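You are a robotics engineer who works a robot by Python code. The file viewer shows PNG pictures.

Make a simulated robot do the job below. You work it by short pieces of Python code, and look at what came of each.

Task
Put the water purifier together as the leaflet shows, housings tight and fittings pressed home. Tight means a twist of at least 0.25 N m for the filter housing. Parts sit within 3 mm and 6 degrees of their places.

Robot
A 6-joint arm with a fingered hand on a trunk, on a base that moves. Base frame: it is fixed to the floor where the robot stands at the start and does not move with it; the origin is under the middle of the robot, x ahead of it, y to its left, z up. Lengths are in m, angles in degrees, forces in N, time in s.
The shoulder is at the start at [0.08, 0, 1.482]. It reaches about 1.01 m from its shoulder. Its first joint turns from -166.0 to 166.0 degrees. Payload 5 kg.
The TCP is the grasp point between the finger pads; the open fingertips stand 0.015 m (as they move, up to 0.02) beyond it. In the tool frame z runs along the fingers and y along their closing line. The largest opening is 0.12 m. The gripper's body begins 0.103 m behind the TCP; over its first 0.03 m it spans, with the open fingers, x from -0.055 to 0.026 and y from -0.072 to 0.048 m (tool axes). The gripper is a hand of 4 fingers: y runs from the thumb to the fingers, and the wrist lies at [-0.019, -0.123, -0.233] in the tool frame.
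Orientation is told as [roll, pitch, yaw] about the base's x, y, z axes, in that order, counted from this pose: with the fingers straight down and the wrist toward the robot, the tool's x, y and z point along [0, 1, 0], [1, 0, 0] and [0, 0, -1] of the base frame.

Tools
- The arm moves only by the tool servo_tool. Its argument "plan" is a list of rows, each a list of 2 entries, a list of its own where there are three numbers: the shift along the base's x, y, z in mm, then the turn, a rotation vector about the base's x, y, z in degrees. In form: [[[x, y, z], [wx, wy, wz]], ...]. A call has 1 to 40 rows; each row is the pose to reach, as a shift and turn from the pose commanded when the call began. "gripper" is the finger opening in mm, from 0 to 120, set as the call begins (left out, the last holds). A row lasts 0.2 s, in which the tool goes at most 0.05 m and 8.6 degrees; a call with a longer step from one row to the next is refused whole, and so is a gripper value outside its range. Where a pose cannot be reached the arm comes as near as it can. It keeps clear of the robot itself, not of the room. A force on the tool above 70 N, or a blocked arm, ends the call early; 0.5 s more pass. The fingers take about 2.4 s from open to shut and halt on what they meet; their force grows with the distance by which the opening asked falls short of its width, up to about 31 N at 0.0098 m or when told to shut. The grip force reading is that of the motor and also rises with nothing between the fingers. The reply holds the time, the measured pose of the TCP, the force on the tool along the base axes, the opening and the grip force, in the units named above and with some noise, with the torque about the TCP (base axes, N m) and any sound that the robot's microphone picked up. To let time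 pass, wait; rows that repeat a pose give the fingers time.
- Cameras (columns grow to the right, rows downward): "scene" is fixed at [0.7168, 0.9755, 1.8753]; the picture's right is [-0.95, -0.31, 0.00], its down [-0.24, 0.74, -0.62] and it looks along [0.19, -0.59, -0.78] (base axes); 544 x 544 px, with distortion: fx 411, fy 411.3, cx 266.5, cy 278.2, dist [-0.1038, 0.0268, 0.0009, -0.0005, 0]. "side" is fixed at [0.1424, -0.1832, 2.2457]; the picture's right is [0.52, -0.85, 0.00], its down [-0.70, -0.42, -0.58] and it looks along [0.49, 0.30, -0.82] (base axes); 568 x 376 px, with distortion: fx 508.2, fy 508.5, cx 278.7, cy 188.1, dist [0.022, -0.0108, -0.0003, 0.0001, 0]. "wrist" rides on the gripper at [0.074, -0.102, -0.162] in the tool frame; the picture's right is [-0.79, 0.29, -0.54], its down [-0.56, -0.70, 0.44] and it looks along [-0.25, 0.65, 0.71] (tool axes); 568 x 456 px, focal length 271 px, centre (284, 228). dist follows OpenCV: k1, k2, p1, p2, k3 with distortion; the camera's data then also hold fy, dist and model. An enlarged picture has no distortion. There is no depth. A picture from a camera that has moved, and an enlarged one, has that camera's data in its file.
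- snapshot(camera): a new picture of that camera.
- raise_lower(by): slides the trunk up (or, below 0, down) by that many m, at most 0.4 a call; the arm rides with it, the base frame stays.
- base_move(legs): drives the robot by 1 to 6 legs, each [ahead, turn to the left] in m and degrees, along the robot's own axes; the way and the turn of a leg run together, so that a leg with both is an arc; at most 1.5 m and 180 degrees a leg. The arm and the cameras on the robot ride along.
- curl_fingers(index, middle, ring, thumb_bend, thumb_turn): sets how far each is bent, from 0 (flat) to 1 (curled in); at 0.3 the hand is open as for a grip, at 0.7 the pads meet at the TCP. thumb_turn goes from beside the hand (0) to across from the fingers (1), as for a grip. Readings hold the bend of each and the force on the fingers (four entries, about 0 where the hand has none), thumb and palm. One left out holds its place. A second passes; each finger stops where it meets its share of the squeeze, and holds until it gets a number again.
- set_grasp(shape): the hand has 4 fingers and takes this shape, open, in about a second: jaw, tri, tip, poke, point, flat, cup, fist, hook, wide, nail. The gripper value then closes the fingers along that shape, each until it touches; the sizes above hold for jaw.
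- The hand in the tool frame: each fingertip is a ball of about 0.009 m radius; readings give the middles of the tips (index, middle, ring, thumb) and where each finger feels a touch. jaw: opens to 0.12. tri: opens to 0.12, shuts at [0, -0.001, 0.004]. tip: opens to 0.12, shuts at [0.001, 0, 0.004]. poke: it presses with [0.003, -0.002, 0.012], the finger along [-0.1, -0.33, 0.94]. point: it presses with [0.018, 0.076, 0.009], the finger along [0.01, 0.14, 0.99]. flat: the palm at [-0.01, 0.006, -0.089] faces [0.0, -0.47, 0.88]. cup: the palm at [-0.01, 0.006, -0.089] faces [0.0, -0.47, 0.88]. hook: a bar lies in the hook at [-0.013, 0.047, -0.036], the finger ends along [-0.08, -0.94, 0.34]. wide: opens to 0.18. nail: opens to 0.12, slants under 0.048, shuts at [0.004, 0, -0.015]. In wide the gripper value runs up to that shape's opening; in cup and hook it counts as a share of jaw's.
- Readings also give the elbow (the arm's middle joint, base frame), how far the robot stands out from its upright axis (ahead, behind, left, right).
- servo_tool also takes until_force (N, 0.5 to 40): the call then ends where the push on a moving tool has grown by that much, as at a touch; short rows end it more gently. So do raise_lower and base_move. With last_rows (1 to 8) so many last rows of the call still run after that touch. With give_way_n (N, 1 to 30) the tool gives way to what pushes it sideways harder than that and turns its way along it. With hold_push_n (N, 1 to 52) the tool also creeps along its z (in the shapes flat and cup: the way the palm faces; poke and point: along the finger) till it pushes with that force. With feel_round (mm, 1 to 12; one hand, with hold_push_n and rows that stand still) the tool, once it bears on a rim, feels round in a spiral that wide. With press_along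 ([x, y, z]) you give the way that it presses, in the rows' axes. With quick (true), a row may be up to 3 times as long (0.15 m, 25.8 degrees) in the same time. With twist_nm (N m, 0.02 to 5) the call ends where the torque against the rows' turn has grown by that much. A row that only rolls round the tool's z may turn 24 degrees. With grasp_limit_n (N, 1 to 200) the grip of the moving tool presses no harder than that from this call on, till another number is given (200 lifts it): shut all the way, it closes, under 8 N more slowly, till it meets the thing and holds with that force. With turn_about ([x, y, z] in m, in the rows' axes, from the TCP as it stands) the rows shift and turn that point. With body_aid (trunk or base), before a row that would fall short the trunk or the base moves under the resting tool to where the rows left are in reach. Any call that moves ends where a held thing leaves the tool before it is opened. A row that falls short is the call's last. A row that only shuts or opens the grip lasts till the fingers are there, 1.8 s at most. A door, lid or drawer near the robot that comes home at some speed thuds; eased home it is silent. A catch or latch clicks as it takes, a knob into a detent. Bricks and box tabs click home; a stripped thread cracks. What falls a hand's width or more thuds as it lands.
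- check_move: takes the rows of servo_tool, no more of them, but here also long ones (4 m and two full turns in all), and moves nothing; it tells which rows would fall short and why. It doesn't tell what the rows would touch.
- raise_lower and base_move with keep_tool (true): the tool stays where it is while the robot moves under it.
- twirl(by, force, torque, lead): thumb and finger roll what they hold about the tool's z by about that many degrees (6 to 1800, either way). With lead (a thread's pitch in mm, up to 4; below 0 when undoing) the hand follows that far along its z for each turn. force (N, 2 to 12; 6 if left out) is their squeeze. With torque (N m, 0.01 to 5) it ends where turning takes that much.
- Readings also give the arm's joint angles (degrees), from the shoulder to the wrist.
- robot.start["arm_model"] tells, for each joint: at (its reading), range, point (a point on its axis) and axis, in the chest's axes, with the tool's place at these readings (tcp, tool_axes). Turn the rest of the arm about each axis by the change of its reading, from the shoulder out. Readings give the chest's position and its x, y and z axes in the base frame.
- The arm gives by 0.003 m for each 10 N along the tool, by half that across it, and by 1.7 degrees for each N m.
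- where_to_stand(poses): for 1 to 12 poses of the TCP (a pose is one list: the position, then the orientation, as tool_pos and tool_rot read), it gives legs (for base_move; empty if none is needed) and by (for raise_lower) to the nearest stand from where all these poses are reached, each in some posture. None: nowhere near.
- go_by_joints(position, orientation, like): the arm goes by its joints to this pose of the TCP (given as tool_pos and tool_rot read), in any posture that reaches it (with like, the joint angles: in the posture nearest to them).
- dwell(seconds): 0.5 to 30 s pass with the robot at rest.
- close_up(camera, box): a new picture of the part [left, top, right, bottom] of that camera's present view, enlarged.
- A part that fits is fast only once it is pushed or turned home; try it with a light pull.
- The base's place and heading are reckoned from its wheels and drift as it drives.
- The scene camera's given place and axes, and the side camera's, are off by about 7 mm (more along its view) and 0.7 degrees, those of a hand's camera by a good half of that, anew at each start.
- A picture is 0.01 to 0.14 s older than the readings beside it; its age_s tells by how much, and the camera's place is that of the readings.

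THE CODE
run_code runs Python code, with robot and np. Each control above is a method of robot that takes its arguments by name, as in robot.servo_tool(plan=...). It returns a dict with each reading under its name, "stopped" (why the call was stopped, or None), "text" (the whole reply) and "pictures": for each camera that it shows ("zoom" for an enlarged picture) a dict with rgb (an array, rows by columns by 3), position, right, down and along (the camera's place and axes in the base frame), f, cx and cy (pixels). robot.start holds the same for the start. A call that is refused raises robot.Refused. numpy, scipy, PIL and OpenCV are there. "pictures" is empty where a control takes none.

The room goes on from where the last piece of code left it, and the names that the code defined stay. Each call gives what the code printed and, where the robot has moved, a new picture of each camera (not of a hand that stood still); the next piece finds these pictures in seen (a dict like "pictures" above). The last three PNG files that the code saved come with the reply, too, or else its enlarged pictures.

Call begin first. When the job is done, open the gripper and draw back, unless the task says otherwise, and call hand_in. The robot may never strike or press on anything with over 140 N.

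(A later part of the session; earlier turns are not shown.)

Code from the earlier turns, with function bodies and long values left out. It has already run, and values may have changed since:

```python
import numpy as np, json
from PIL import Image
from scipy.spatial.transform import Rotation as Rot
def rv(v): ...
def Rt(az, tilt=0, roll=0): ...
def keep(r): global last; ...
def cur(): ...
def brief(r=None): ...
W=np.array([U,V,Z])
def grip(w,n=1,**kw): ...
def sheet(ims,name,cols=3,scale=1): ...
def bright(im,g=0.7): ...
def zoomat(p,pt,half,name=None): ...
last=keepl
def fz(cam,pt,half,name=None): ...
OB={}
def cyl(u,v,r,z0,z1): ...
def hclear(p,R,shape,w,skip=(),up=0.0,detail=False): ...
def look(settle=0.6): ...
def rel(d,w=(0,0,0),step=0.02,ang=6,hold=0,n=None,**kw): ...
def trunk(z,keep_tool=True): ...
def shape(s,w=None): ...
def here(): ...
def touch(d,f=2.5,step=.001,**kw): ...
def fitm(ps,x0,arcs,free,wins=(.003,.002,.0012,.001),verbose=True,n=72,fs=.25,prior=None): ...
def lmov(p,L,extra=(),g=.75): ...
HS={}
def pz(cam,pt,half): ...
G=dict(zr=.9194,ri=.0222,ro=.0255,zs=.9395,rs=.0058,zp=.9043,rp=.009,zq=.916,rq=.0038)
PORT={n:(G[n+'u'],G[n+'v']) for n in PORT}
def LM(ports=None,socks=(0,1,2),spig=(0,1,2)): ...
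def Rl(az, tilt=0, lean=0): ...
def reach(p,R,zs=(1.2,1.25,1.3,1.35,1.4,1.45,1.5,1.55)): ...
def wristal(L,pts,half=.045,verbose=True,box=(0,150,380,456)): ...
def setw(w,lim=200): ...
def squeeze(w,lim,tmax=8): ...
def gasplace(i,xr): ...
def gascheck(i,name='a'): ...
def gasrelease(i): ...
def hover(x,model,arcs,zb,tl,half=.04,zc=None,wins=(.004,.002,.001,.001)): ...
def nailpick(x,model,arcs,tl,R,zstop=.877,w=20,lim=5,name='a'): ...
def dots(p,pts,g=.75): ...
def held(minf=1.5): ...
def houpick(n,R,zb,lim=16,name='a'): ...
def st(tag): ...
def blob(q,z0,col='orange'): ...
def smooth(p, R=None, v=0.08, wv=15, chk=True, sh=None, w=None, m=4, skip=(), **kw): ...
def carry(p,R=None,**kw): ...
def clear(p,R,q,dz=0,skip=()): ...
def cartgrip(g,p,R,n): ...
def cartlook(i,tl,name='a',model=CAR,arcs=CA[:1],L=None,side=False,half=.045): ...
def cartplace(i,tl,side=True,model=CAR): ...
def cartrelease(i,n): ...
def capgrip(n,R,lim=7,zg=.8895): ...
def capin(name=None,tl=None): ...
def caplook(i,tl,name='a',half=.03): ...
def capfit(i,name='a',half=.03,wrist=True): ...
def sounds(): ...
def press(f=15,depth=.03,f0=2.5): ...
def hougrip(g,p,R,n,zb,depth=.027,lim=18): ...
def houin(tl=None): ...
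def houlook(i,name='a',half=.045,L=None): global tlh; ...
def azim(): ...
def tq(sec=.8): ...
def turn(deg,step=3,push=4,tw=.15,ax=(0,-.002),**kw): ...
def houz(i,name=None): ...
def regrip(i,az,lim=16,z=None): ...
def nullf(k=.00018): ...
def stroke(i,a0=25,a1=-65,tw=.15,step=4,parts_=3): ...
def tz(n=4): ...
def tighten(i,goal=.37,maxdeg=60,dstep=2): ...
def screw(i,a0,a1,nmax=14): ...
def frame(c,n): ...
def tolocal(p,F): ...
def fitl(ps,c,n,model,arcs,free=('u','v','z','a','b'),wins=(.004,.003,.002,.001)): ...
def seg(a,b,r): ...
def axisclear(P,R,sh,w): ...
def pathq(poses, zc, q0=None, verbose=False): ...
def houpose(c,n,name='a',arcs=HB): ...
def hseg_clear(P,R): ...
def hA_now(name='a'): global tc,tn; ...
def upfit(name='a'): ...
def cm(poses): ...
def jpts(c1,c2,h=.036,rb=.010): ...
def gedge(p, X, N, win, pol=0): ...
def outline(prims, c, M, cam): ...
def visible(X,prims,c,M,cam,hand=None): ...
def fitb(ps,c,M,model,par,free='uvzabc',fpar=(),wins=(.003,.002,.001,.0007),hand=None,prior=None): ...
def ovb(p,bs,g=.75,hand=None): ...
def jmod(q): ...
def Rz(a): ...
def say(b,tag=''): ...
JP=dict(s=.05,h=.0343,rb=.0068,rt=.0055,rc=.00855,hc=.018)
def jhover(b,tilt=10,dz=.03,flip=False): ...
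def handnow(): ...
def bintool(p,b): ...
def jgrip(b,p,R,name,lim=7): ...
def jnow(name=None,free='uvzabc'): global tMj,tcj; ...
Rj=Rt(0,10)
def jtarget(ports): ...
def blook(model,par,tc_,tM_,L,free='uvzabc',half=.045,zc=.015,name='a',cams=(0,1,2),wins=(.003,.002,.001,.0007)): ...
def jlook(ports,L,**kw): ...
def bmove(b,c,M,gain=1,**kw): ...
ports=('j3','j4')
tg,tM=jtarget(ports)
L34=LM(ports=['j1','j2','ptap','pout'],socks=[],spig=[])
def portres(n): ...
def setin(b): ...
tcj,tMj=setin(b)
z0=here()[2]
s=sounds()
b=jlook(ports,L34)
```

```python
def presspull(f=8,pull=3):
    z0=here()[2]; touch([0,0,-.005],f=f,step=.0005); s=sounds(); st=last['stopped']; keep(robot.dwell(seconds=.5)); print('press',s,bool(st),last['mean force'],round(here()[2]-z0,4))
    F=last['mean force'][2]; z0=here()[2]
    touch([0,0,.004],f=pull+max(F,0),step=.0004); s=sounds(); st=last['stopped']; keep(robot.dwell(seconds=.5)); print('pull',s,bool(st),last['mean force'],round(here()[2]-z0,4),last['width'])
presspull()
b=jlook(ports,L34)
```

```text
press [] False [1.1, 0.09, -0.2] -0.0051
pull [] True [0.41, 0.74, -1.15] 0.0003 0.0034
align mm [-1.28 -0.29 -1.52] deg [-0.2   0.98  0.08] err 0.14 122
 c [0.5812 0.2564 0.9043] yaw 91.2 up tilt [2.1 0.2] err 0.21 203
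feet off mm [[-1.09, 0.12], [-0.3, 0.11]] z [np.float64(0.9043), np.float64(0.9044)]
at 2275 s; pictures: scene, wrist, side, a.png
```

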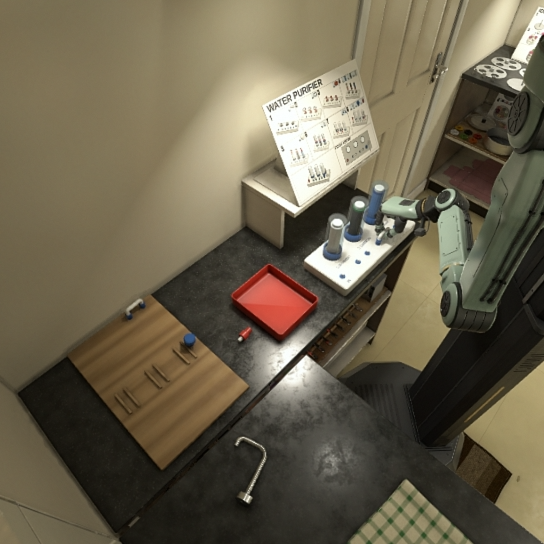

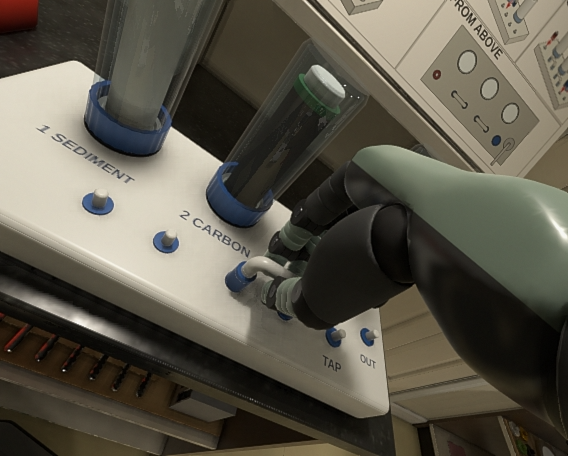

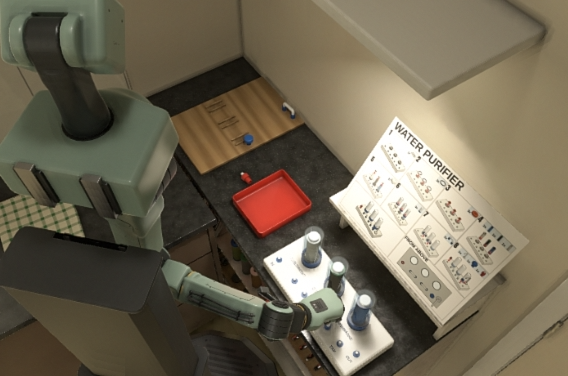

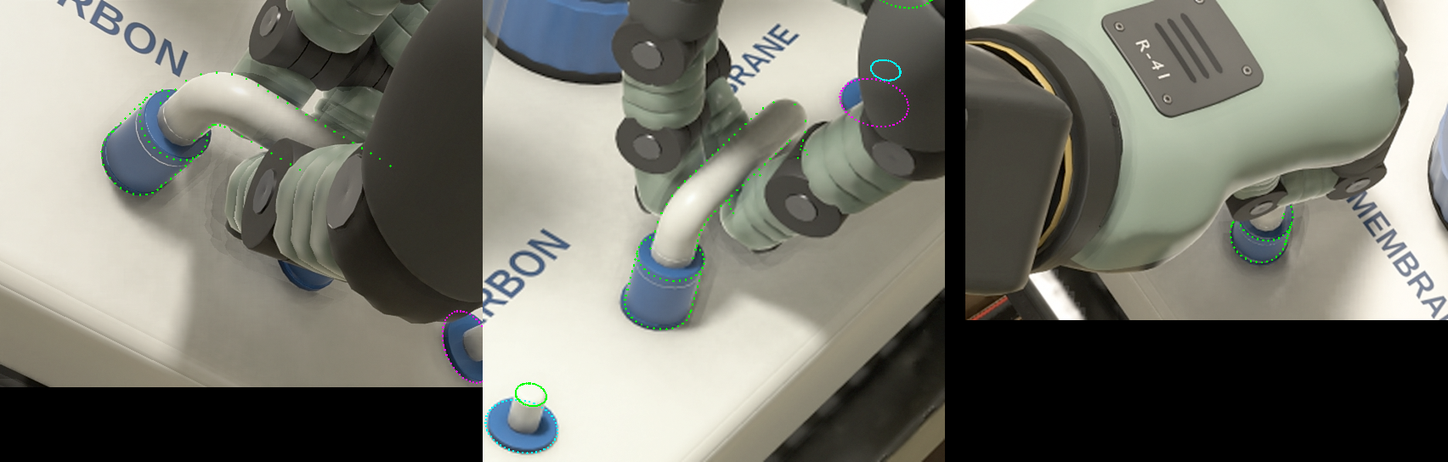

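```python
def jpress(ports,n):
    tg,tM=jtarget(ports)
    grip(12,2,grasp_limit_n=200); setw(22); rel([0,0,.035],step=.007)
    OB[n]=[cyl(*PORT[k],.0086,.903,.922) for k in ports]+[seg((*PORT[k],.92),(*PORT[k],.935),.0055) for k in ports]+[seg((*PORT[ports[0]],.938),(*PORT[ports[1]],.938),.0055)]
    grip(0,3,grasp_limit_n=20); keep(robot.dwell(seconds=1)); print(last['fingertips'])
    ft=np.array(last['fingertips']); y0=((ft[0,1]+ft[1,1])/2+ft[3,1])/2
    R=Rt(0,8); P=np.array([*tg,.9385+.024])-(W@R)@np.array([0,y0,.0045]); P[0]+=.0; print(hclear(P-[0,0,.012],R,'tri',0,skip=(n,)+tuple(ports),detail=True))
    smooth(P,R,v=.04); press(18,.02); brief()
    rel([0,0,.03],step=.008)
jpress(ports,'J34')
def jcheck(ports,L,name='a'):
    tg,tM=jtarget(ports); m=(*tg,.92); hd=handnow(); P,(z,),full,p=wristal(L,[m],half=.045); ps=[z,pz('scene',m,.05),pz('side',m,.05)]
    b=fitb(ps,(*tg,.904),tM,jmod,JP,hand=hd,wins=(.002,.001,.0007)); say(b); print('feet',[(((b['c']+b['M']@[s*.025,0,0])-[*PORT[k],.9039])*1000).round(1).tolist() for s,k in zip((1,-1),ports)])
    sheet([ovb(q,[b],hand=hd) for q in ps],name,3,.85)
smooth((.578,.22,1.02),Rj,sh='tri',w=0); jcheck(ports,L34)
```

```text
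[[0.0099, 0.0041, 0.0051], [-0.0121, 0.0025, 0.0029], [-0.0338, -0.0055, -0.0776], [-0.0002, -0.004, 0.0023]]
[('blue', 17.1), ('green', 27.1), ('pur', 35.2)]
touch z 0.9602 F 0.87 -> z 0.9584 F [-0.13, -0.63, 3.75] []
t 2291.5 uvz [0.5799 0.2566 0.9584] rot [-0.1, -7.8, -25.6] F [-0.7, -0.6, 3.0] T [-0.02, -0.03, -0.03] w 0.0 g 19.9 ff [0.0, 0.0, 0.0, 0.1, 0.0, 0.0] stop None
align mm [-0.24 -0.11 -0.52] deg [-0.14  0.07  0.01] err 0.14 123
 c [0.5815 0.2564 0.9034] yaw 91.3 up tilt [ 2.3 -1. ] err 0.15 281
feet [[-0.9, 0.1, 0.0], [-0.0, 0.1, -0.9]]
at 2295 s; pictures: scene, wrist, side, a.png
```

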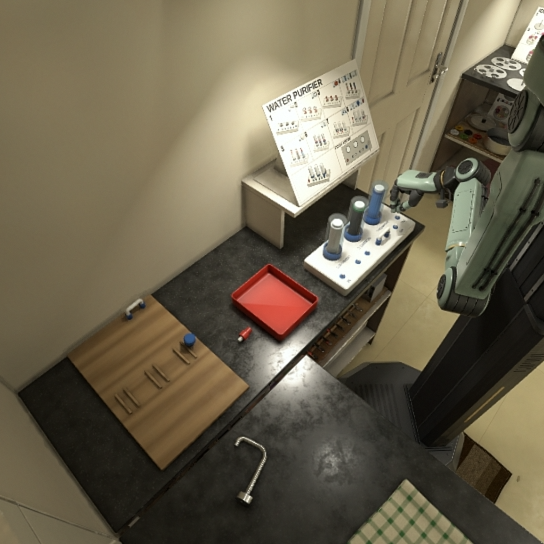

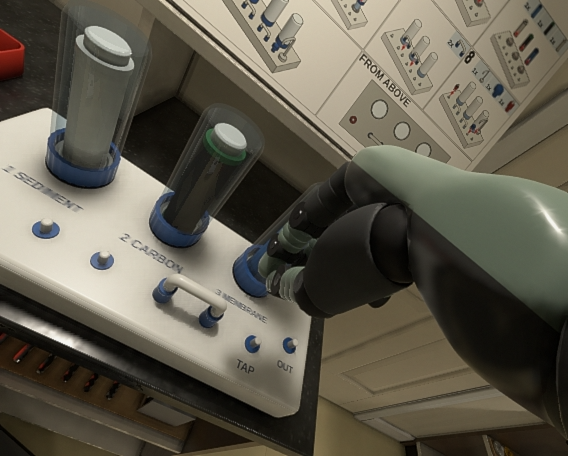

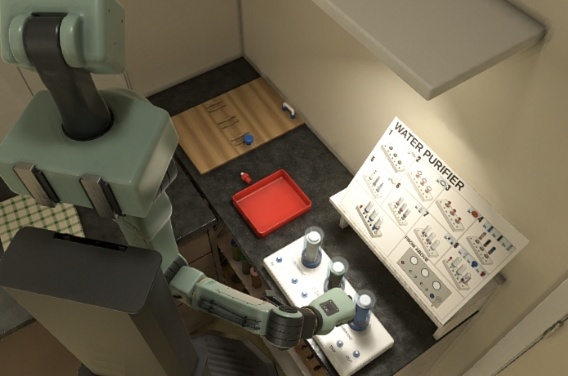

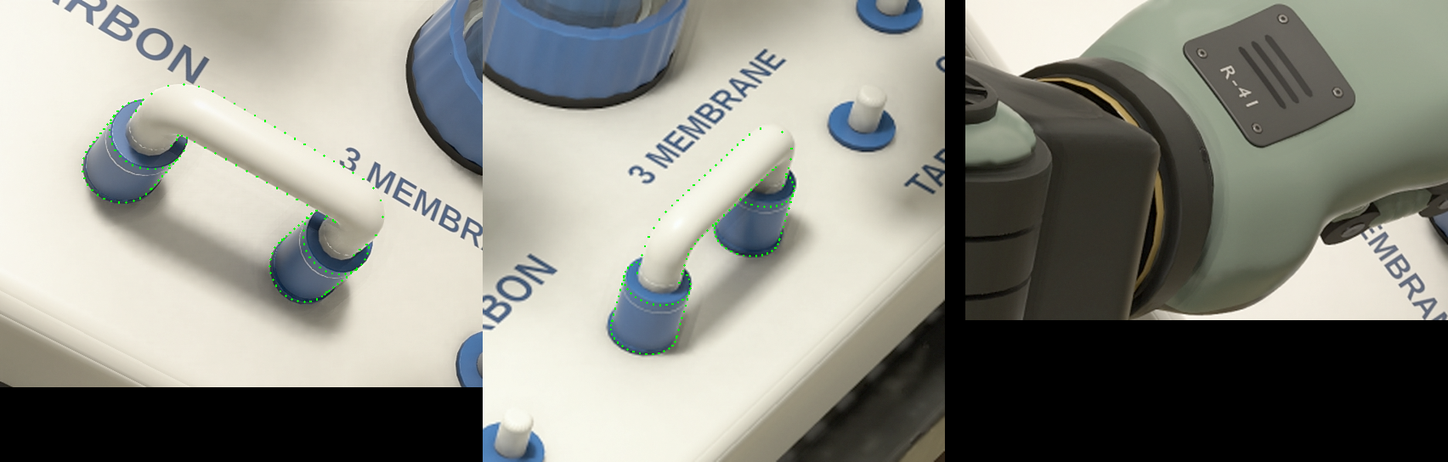

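```python
smooth((.585,.256,1.10),Rj,sh='tri',w=0); smooth((.66,.30,1.11),Rt(0),sh='tri',w=0); smooth((.69,.62,1.11),Rt(10),v=.15,sh='tri',w=0)
shape('tip'); setw(76)
smooth((.80,.90,1.0),Rt(40),v=.15,wv=25,sh='tip',w=76); trunk(1.38)
p=look(); m=(.946,.975,.89); z=zoomat(p,m,.045); s=fz('scene',m,.045); sd=fz('side',m,.045)
for q in (z,s,sd): b=fitb([q],(.946,.975,.8697),Rz(96),jmod,JP,'uvc',hand=handnow()); say(b)
bJB=fitb([z,s,sd],(.946,.975,.8697),Rz(96),jmod,JP,'uvc',hand=handnow()); say(bJB)
sheet([ovb(q,[bJB]) for q in (z,s,sd)],'a',3,.85)
for lean in (25,35,45,55):
    R=Rl(96,0,lean); P=bJB['c']+[0,0,.0145]-(W@R)@np.array([0,0,.0045])
    print(lean,reach(P,R),hclear(P,R,'tip',76,skip=('jB',),up=.06,detail=True))
```

```text
c [0.9458 0.9753 0.8697] yaw 95.1 up tilt [0. 0.] err 0.25 54
 c [0.9465 0.9748 0.8697] yaw 95.1 up tilt [0. 0.] err 0.08 168
 c [0.9464 0.9752 0.8697] yaw 95.3 up tilt [0. 0.] err 0.1 160
 c [0.9464 0.975  0.8697] yaw 95.2 up tilt [0. 0.] err 0.12 384
25 [1.2, 1.25, 1.3, 1.35] [('wall', 3.5), ('board', 5.3), ('top', 17.3)]
35 [1.2, 1.25, 1.3, 1.35, 1.4] [('board', 5.2), ('wall', 9.0), ('top', 17.2)]
45 [1.2, 1.25, 1.3, 1.35, 1.4, 1.45] [('board', 5.1), ('wall', 9.2), ('top', 17.1)]
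55 [1.2, 1.25, 1.3, 1.35, 1.4, 1.45] [('board', 5.1), ('wall', 9.3), ('top', 17.1)]
at 2311 s; pictures: scene, wrist, side, a.png
```

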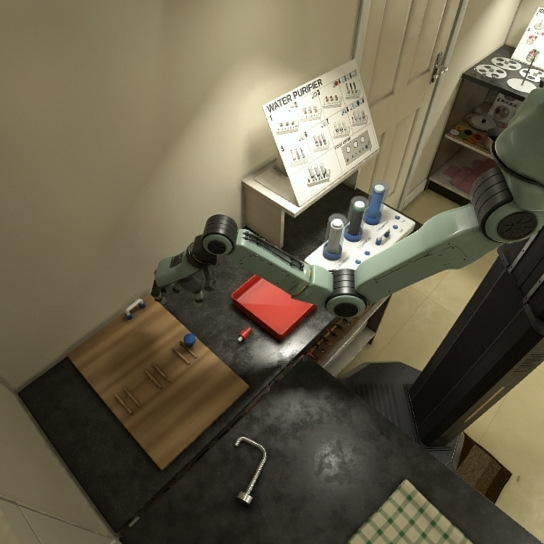

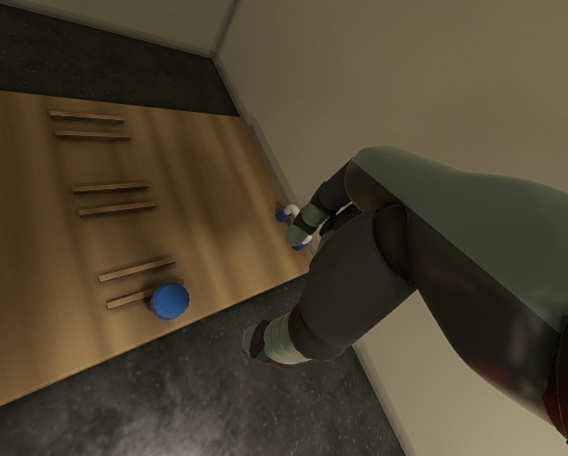

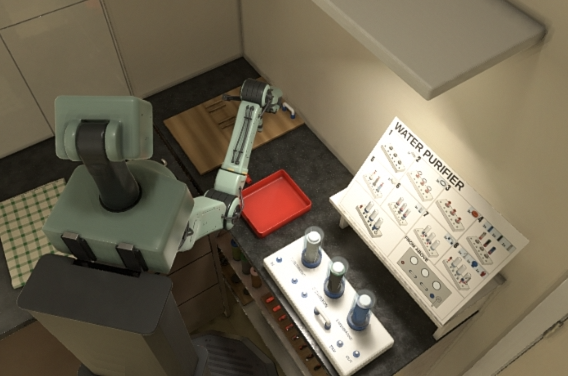

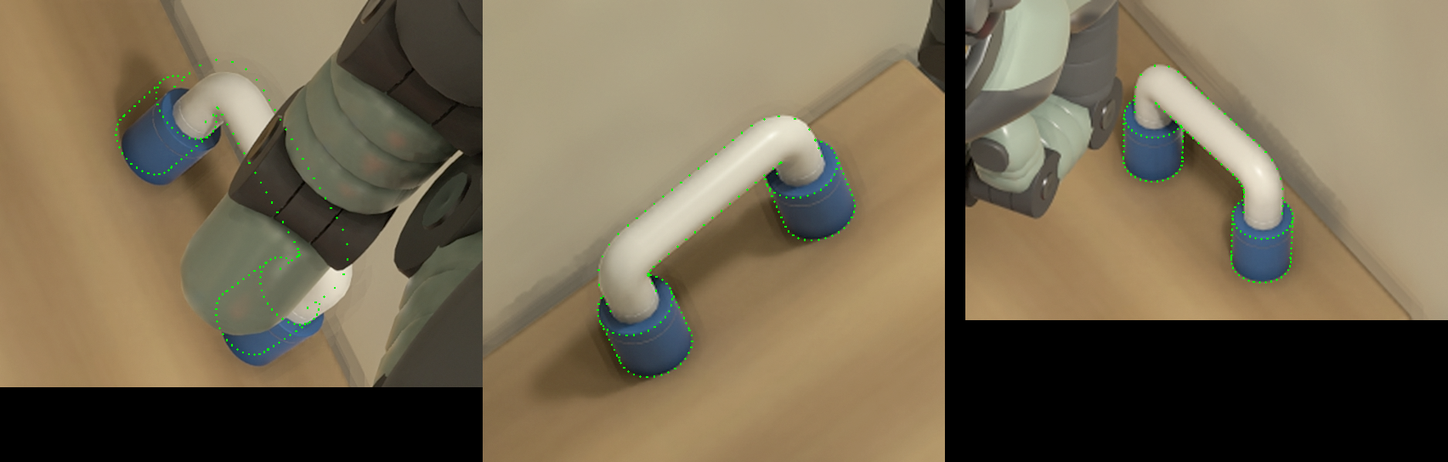

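```python
R=Rl(95.2,0,45); Pg=bJB['c']+[0,0,.016]-(W@R)@np.array([0,0,.0045])
trunk(1.30)
smooth(Pg+[-.05,0,.06],R,wv=20,sh='tip',w=76); smooth(Pg+[-.012,0,.035],R,v=.05,sh='tip',w=76)
p=look(); hd=handnow(); z=zoomat(p,m,.05); s=fz('scene',m,.06); sd=fz('side',m,.06)
b=fitb([z],bJB['c'],bJB['M'],jmod,JP,'uvc',hand=hd); say(b)
sheet([ovb(q,[b],hand=hd) for q in (z,s,sd)],'a',3,.85); brief(); print(last['fingertips'])
```

```text
c [0.9495 0.9742 0.8697] yaw 95.7 up tilt [0. 0.] err 0.13 174
t 2319.3 uvz [0.93   0.9743 0.9228] rot [-45.1, -0.1, 69.4] F [-0.3, -0.1, 0.5] T [0.02, -0.01, -0.01] w 0.0751 g 0.1 ff [0.0, 0.0, 0.0, 0.1, 0.1, 0.0] stop None
[[0.0, 0.0465, 0.0052], [-0.0128, -0.0035, -0.0568], [-0.0331, -0.0078, -0.0643], [0.0001, -0.0484, 0.0036]]
at 2319 s; pictures: scene, wrist, side, a.png
```

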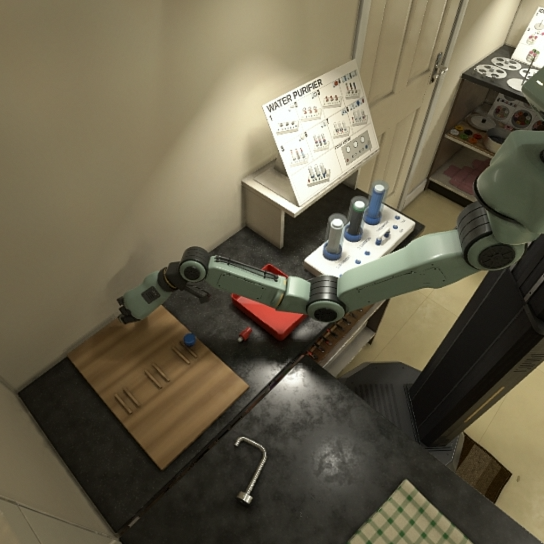

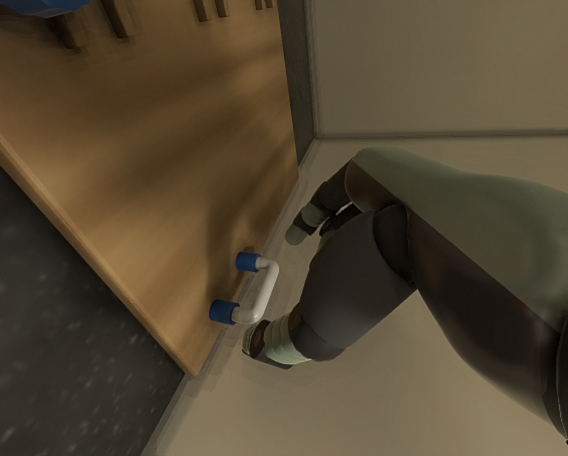

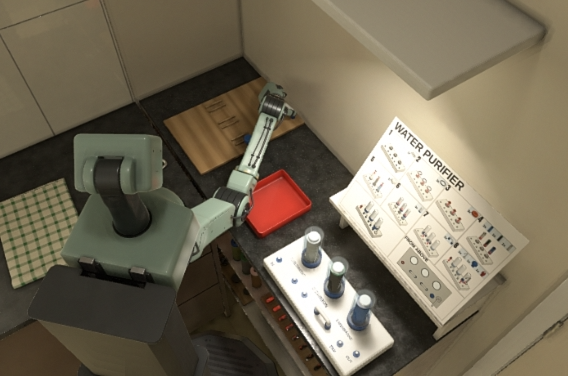

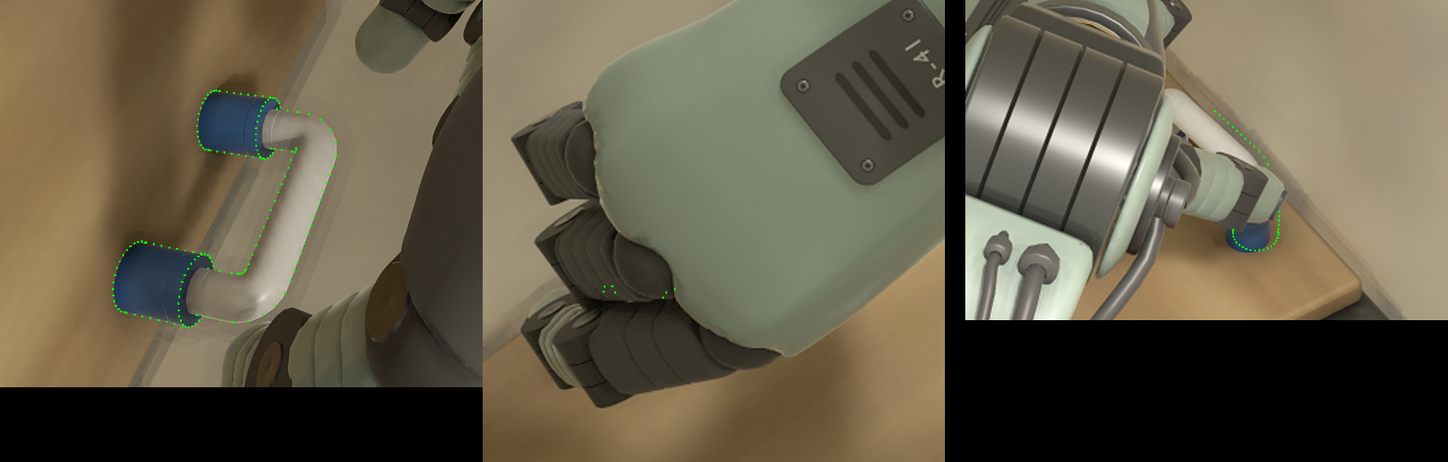

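```python
b=fitb([z],b['c'],b['M'],jmod,JP,'uvzc',hand=hd,wins=(.0015,.001,.0007)); say(b); print(p['P'])
b6=fitb([z],b['c'],b['M'],jmod,JP,'uvzabc',hand=hd,wins=(.0015,.001,.0007)); say(b6)
```

```text
c [0.9501 0.9746 0.8693] yaw 95.8 up tilt [0. 0.] err 0.1 173
[0.9311 0.9752 0.9233]
 c [0.9504 0.975  0.8691] yaw 96.2 up tilt [ 0.3 -0.3] err 0.08 173
at 2319 s; pictures: none, as the robot has not moved
```

```python
ct=np.array([.9473,.9747,.8858]); d=ct-(W@p['R'])@np.array([0,-.001,.0044])-p['P']; print(d*1000)
rel([d[0]*.6,d[1],-.01],n=3,until_force=2.5); r=rel([d[0]*.4,0,d[2]+.01],step=.003,until_force=2.5); brief(); assert not r['stopped']
p=look(); hd=handnow(); z=zoomat(p,m,.055); sd=fz('side',m,.05)
b=fitb([z],b['c'],b['M'],jmod,JP,'uvzc',hand=hd,wins=(.003,.0015,.001)); say(b); t1,t2=bintool(p,b); print('collar mid in tool',((t1+t2@[0,0,.014])*1000).round(1))
sheet([ovb(z,[b],hand=hd),bright(sd['rgb'])],'a',2,1)
```

```text
[ 12.9782   0.2595 -34.43  ]
t 2322.7 uvz [0.9427 0.9753 0.8884] rot [-45.1, -0.1, 69.4] F [-0.6, 0.2, -1.0] T [-0.03, 0.01, -0.01] w 0.0751 g 0.0 ff [0.1, 0.1, 0.0, 0.1, 0.0, 0.0] stop None
 c [0.9492 0.9753 0.8694] yaw 95.8 up tilt [0. 0.] err 0.12 136
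collar mid in tool [-0.4 -1.6  8.1]
at 2323 s; pictures: scene, wrist, side, a.png
```

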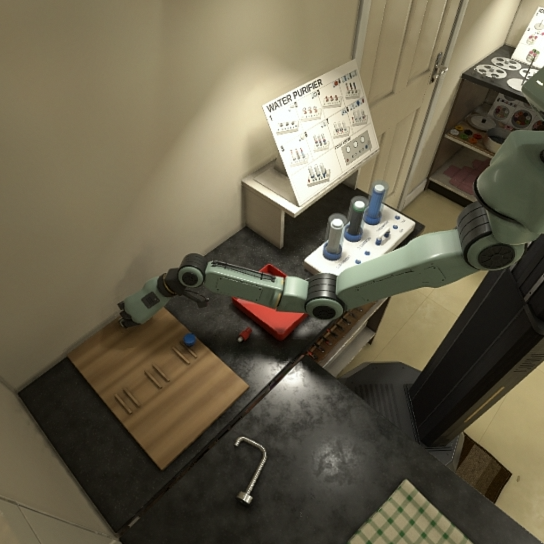

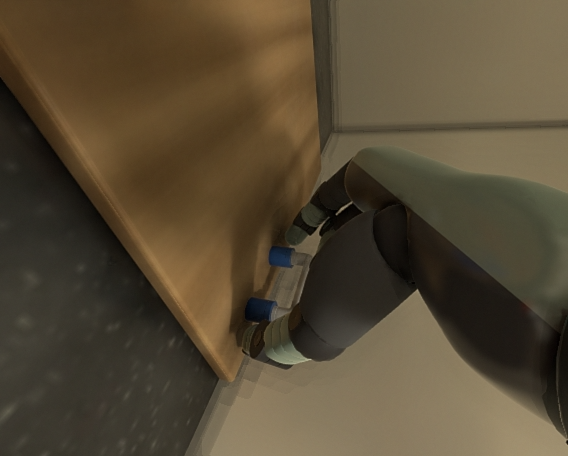

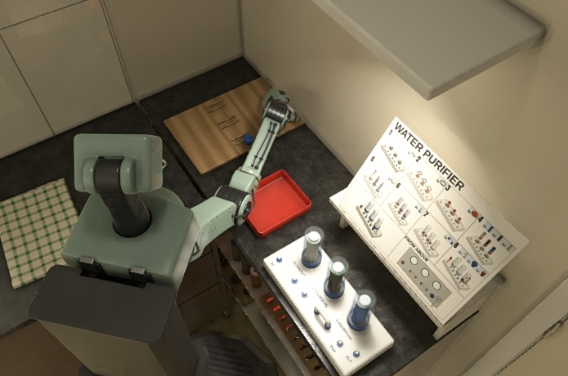

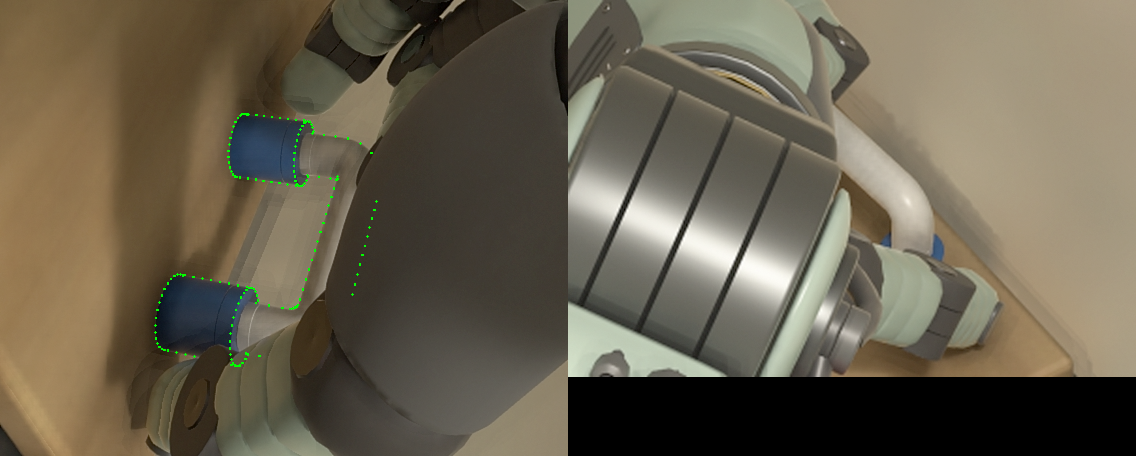

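```python
rel([.0003,0,-.0015],n=2,until_force=2.5); brief()
squeeze(0,3); squeeze(0,5.5); print(last['touch'])
ims=[]
def jchk(b,free='uvzabc'):
    p=look(); hd=handnow(); z=zoomat(p,b['c']+[0,0,.02],.055); b=fitb([z],b['c'],b['M'],jmod,JP,free,hand=hd,wins=(.003,.0015,.001)); say(b); ims.append(ovb(z,[b],hand=hd)); t=bintool(p,b); print('   foot in tool',(t[0]*1000).round(1)); return b,t
b,(tcj,tMj)=jchk(b)
rel([0,0,.003],step=.001); keep(robot.dwell(seconds=1.5)); brief(); held()
Rw=W@cur()[1]; b,(tcj,tMj)=jchk(dict(b,c=here()+Rw@tcj,M=Rw@tMj))
sheet(ims,'a',2,.9)
```

```text
t 2323.9 uvz [0.9433 0.975  0.8876] rot [-45.1, -0.1, 69.4] F [0.1, -0.7, -0.3] T [0.01, 0.02, 0.01] w 0.0751 g 0.0 ff [0.0, 0.0, 0.1, 0.0, 0.0, 0.0] stop None
t 2325.7 uvz [0.9433 0.975  0.8873] rot [-45.1, -0.1, 69.4] F [-0.3, 1.0, -0.1] T [0.0, -0.05, 0.02] w 0.0638 g 3.3 ff [2.7, 0.1, 0.1, 0.0, 2.6, 0.0] stop None
[[-0.2, 40.9, 5.5], [-0.3, -41.8, 4.4]]
t 2326.9 uvz [0.9433 0.975  0.8872] rot [-45.1, -0.1, 69.4] F [0.4, -0.4, 0.4] T [0.05, 0.0, 0.01] w 0.0624 g 5.7 ff [5.3, 0.0, 0.0, 0.0, 5.4, 0.0] stop None
[[1.1, 39.2, 4.7], [0.4, -40.6, 2.9]]
[[0.0011, 0.0334, 0.0039], None, None, [-0.0011, -0.033, 0.0038]]
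 c [0.9487 0.9773 0.8704] yaw 96.8 up tilt [0.6 0.1] err 0.08 126
   foot in tool [ 8.7  1.1 16.5]
t 2329.9 uvz [0.943  0.9762 0.8887] rot [-45.1, -0.1, 69.4] F [-0.4, -0.3, -0.4] T [-0.01, -0.02, -0.01] w 0.0627 g 5.2 ff [5.0, 0.1, 0.0, 0.0, 5.0, 0.0] stop None
 c [0.9496 0.9769 0.8725] yaw 96.6 up tilt [ 0.7 -0.3] err 0.11 115
   foot in tool [ 9.1  0.6 16.2]
at 2331 s; pictures: scene, wrist, side, a.png
```

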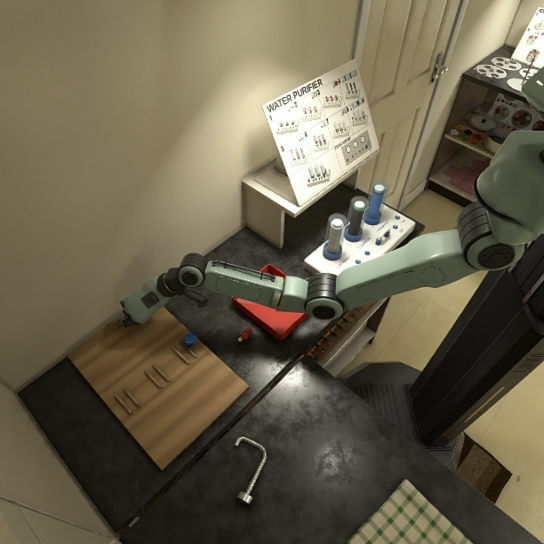

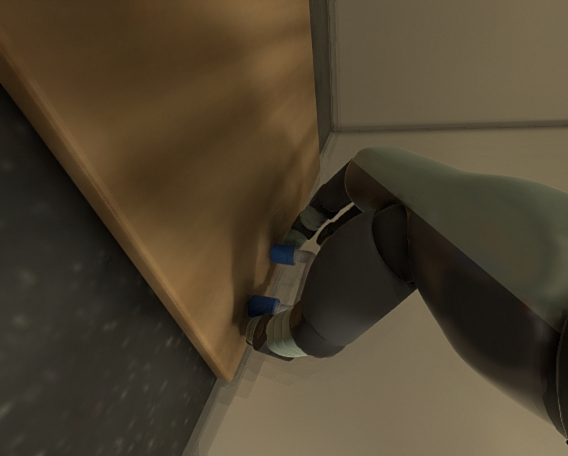

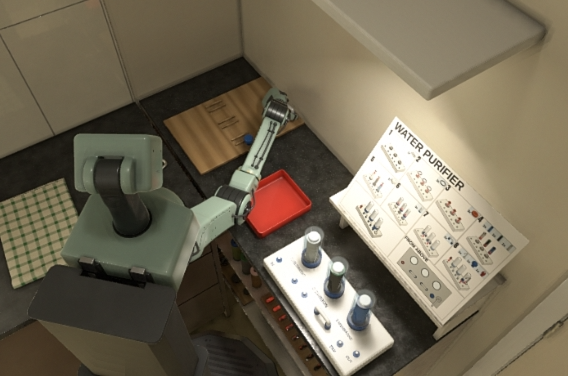

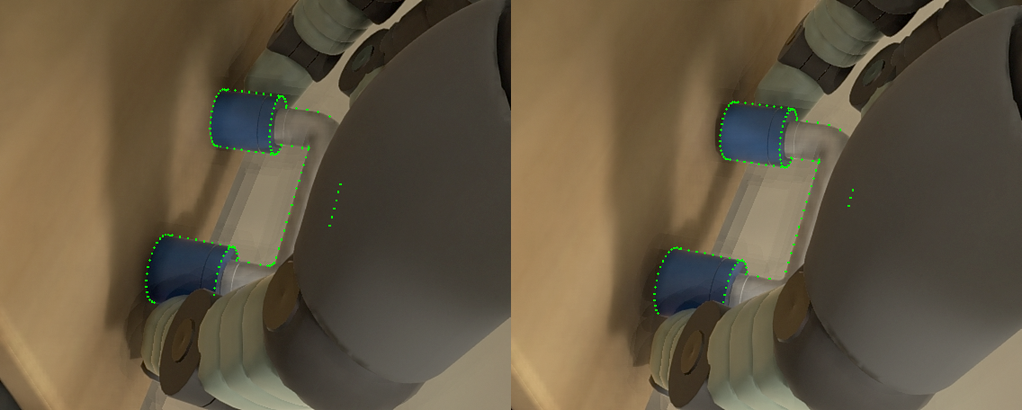

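```python
del OB['jB']; ims=[]
carry(here()+[-.105,.04,.002],v=.04,sh='tip',w=63,m=2,skip=('board',))
Rw=W@cur()[1]; b,(tcj,tMj)=jchk(dict(b,c=here()+Rw@tcj,M=Rw@tMj))
assert np.hypot(*b['M'][:2,2])<.07
touch([0,0,-.009],f=2,step=.0006); keep(robot.dwell(seconds=.5)); brief()
Rw=W@cur()[1]; b,(tcj,tMj)=jchk(dict(b,c=here()+Rw@tcj,M=Rw@tMj))
assert b['c'][2]<.872
grip(68,2,grasp_limit_n=200); setw(78)
b,_=jchk(b); sheet(ims,'a',3,.8)
rel([-.02,0,.05],step=.008)
```

```text
c [0.8433 1.0166 0.875 ] yaw 95.4 up tilt [ 0.9 -0.4] err 0.08 123
   foot in tool [ 9.2  0.8 16. ]
t 2338.6 uvz [0.8379 1.0156 0.8864] rot [-45.1, -0.2, 69.4] F [0.1, -0.2, 1.4] T [0.04, 0.0, 0.02] w 0.0622 g 5.4 ff [5.5, 0.1, 0.0, 0.0, 5.6, 0.0] stop None
 c [0.8438 1.0175 0.8689] yaw 96.0 up tilt [ 0.7 -0.3] err 0.07 125
   foot in tool [ 8.2  1.  16.7]
 c [0.8437 1.0176 0.8688] yaw 95.3 up tilt [ 0.5 -0.3] err 0.07 140
   foot in tool [ 8.   1.  16.3]
at 2344 s; pictures: scene, wrist, side, a.png
```

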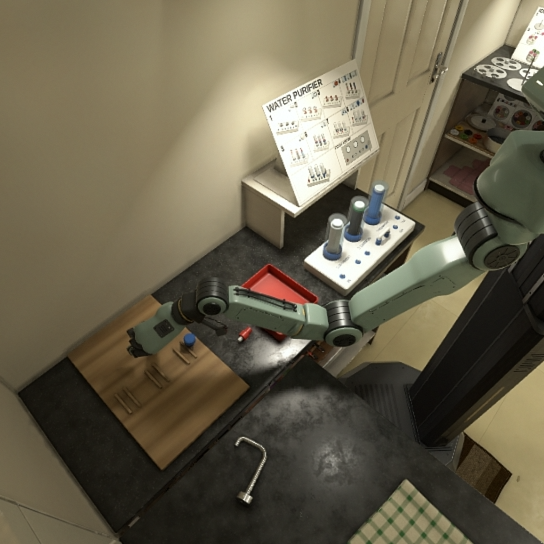

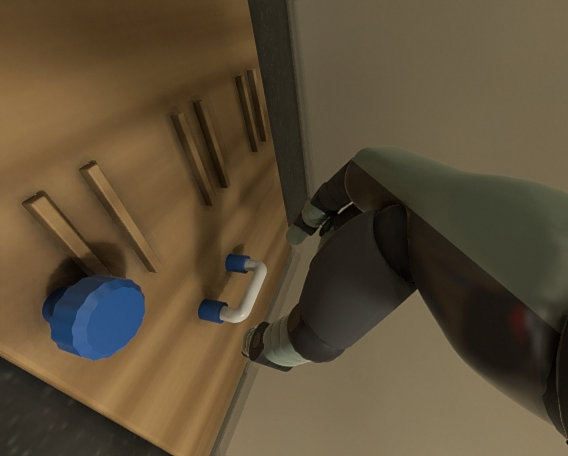

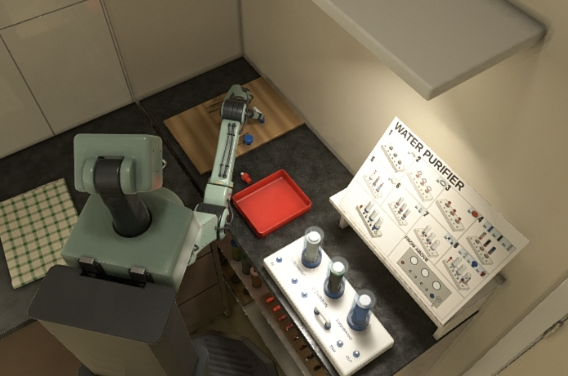

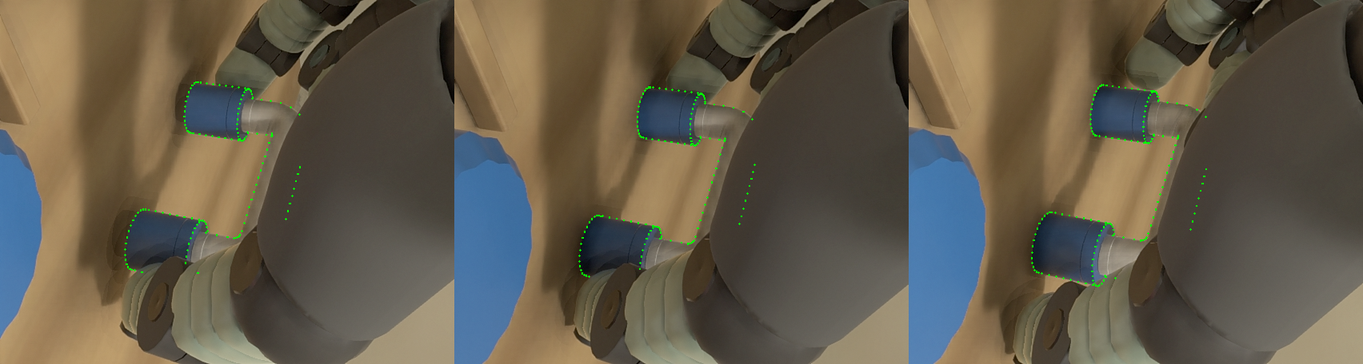

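```python
p=look(); zT1=zoomat(p,(.7484,.9288,.885),.028)
bJB=dict(b,c=np.array([.8425,1.0175,.8697]),M=Rz(95.3))
def jOB(b): 
    f=[b['c']+b['M']@[s*.025,0,0] for s in (1,-1)]
    return [cyl(q[0],q[1],.0086,.869,.888) for q in f]+[seg(q+[0,0,.018],q+[0,0,.032],.0055) for q in f]+[seg(f[0]+[0,0,.0343],f[1]+[0,0,.0343],.0055)]
OB['jB']=jOB(bJB)
smooth(here()+[0,0,.04],sh='tip',w=78)
shape('tri'); setw(24)
P,R=jhover(bJB); print(reach(P,R),reach(P-[0,0,.03],R),hclear(P-[0,0,.03],R,'tri',24,skip=('jB',),detail=True))
smooth(P+[0,0,.04],R,wv=20,sh='tri',w=24); smooth(P,R,sh='tri',w=24)
p=look(); m=bJB['c']+[0,0,.02]; z=zoomat(p,m,.045); hd=handnow()
b=fitb([z],bJB['c'],bJB['M'],jmod,JP,'uvc',hand=hd); say(b); assert b['err']<.2
Image.fromarray(ovb(z,[b],hand=hd)).save('b.png')
tcj,tMj=jgrip(b,p,R,'jB')
```

```text
[1.2, 1.25, 1.3, 1.35, 1.4, 1.45, 1.5] [1.2, 1.25, 1.3, 1.35, 1.4, 1.45] [('board', 19.9), ('top', 31.9), ('rails', 50.6)]
 c [0.8428 1.0155 0.8697] yaw 94.5 up tilt [0. 0.] err 0.12 121
corr [ -1.5  -1.8 -31.8]
t 2358.8 uvz [0.8426 1.0157 0.907 ] rot [-0.3, -10.1, -20.7] F [-0.4, -0.6, 0.4] T [0.0, -0.01, 0.01] w 0.024 g 0.0 ff [0.0, 0.0, 0.0, 0.1, 0.1, 0.1] stop None
open c [0.8419 1.0159 0.8697] yaw 93.5 up tilt [0. 0.] err 0.06 98
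   bar in tool [-0.2 -0.2  4.1]
t 2361.7 uvz [0.8425 1.0157 0.9073] rot [-0.2, -10.1, -20.7] F [0.5, 0.5, -0.2] T [-0.01, 0.0, 0.01] w 0.0064 g 3.4 ff [1.1, 2.3, 0.0, 0.0, 3.6, 0.0] stop None
[[11.3, 13.3, 4.9], [0.6, -14.4, 3.6]]
t 2362.8 uvz [0.8425 1.0157 0.9073] rot [-0.2, -10.1, -20.7] F [-0.3, 0.0, -0.7] T [-0.02, 0.0, 0.01] w 0.005 g 7.3 ff [2.7, 3.7, 0.1, 0.0, 6.7, 0.0] stop None
[[11.3, 13.3, 4.9], [0.4, -14.1, 3.3]]
[[0.0113, 0.0063, 0.0028], [-0.0104, 0.0027, 0.0024], None, [-0.0002, -0.0061, 0.0017]]
shut c [0.8432 1.0158 0.8697] yaw 91.5 up tilt [0. 0.] err 0.16 87
   bar in tool [-0.4  1.1  4.2]
t 2366.2 uvz [0.8433 1.0157 0.9115] rot [-0.2, -10.1, -20.7] F [0.9, 0.0, -0.8] T [0.01, -0.02, 0.01] w 0.0062 g 7.0 ff [2.9, 3.6, 0.0, 0.0, 6.7, 0.1] stop None
lifted c [0.8425 1.0161 0.874 ] yaw 88.5 up tilt [ 1.2 -1.8] err 0.06 99
   bar in tool [-0.8  0.7  4.5]
at 2367 s; pictures: scene, wrist, side, b.png, a.png
```

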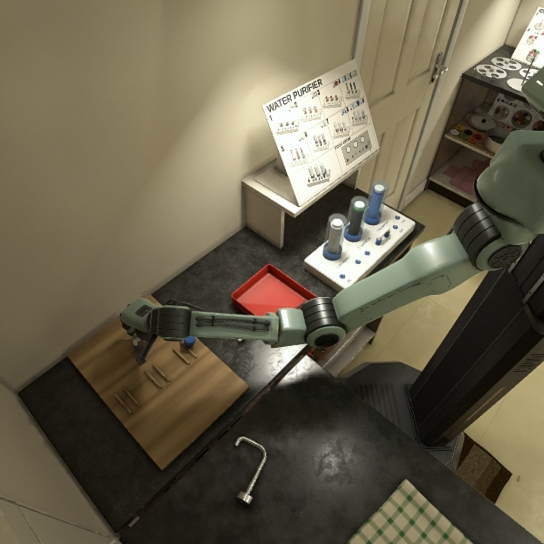

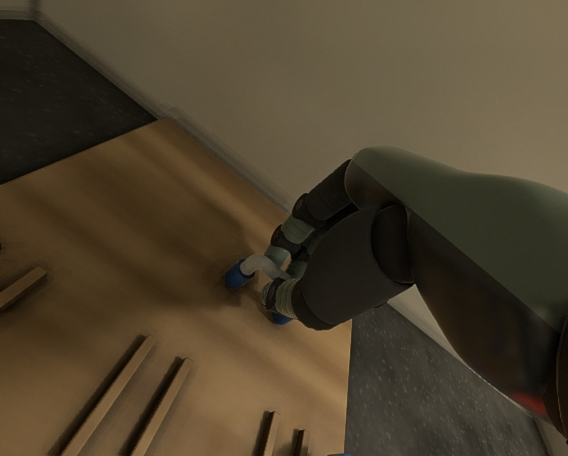

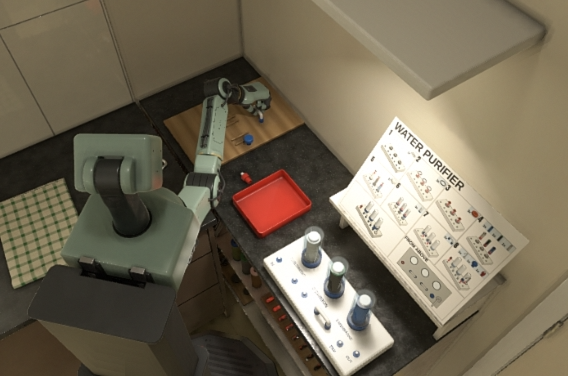

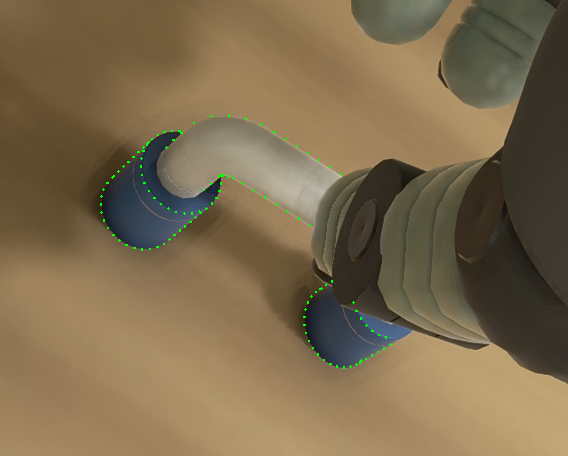

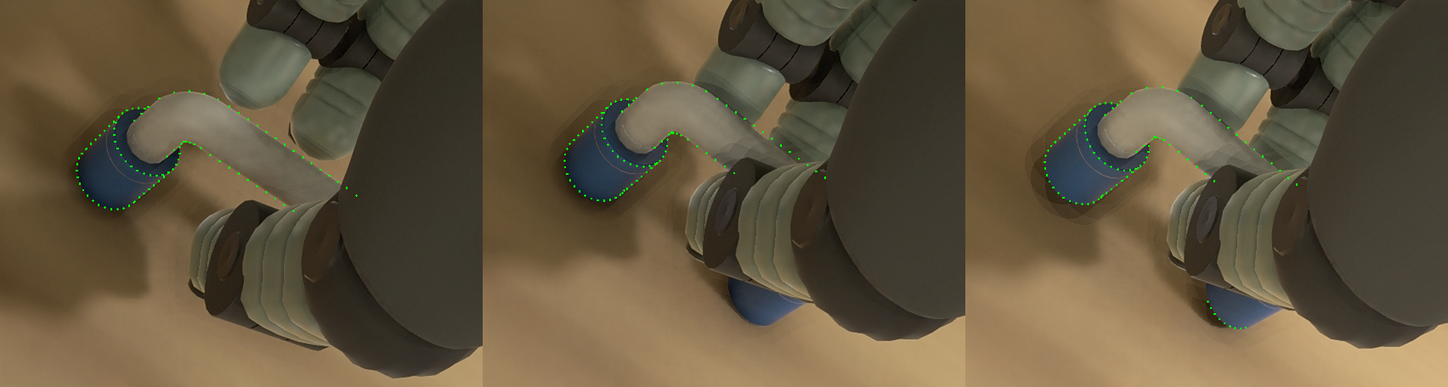

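```python
carry(here()+[-.01,0,.045],v=.03); jnow()
carry((.80,.84,.96),Rt(0,10),v=.06,sh='tri',w=6); jnow()
trunk(1.555); held()
carry((.69,.62,1.11),Rt(0,0),v=.06,sh='tri',w=6); jnow()
carry((.66,.34,1.11),Rt(0,0),v=.07,sh='tri',w=6)
Rj=Rt(4,10); carry((.585,.32,1.10),Rj,v=.06,sh='tri',w=6)
carry((.578,.35,1.0),Rj,v=.06,sh='tri',w=6); tcj,tMj=jnow()
ports=('j1','j2'); tg,tM=jtarget(ports)
carry(np.array([*tg,.9235])-(W@Rj)@tcj,Rj,v=.03,sh='tri',w=6)
L12=LM(ports=['pin','ptap','pout'],socks=[],spig=[])+[(dict(u=PORT[n][0],v=PORT[n][1],z=G['zp'],r=G['rp'],h=0),('r','h','near',1)) for n in ports]
b=jlook(ports,L12)
```

```text
bar in tool [-1.   1.2  5.3] foot [ 0.5 -5.4 38.9] err 0.03 95 w 0.0062 [[0.0123, 0.0062, 0.0016], [-0.0111, 0.0027, 0.0029], None, [-0.0008, -0.0058, 0.0021]]
bar in tool [-1.   1.   5.5] foot [-0.3 -4.  39.5] err 0.06 90 w 0.0058 [[0.0115, 0.0047, 0.0023], [-0.01, 0.0024, 0.0024], None, [-0.0001, -0.007, 0.0021]]
width changed 0.007 0.0039
bar in tool [-0.6  0.6  4.5] foot [-0.6 -4.9 38.3] err 0.06 94 w 0.0047 [[0.0118, 0.0061, 0.0013], [-0.01, 0.0033, 0.0026], None, [0.0005, -0.0064, 0.0017]]
bar in tool [-0.9  1.5  4.8] foot [-0.1 -4.4 38.6] err 0.04 95 w 0.0061 [[0.0121, 0.0057, 0.0025], [-0.0098, 0.0029, 0.0023], None, [0.0001, -0.0068, 0.0007]]
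align mm [-0.68 -0.53  0.27] deg [-0.04  0.02  0.1 ] err 0.12 60
 c [0.5786 0.365  0.9272] yaw 87.0 up tilt [-0.4 -0. ] err 0.18 258
feet off mm [[-1.35, -1.2], [-4.2, -1.24]] z [np.float64(0.9272), np.float64(0.9272)]
at 2398 s; pictures: scene, wrist, side, a.png
```

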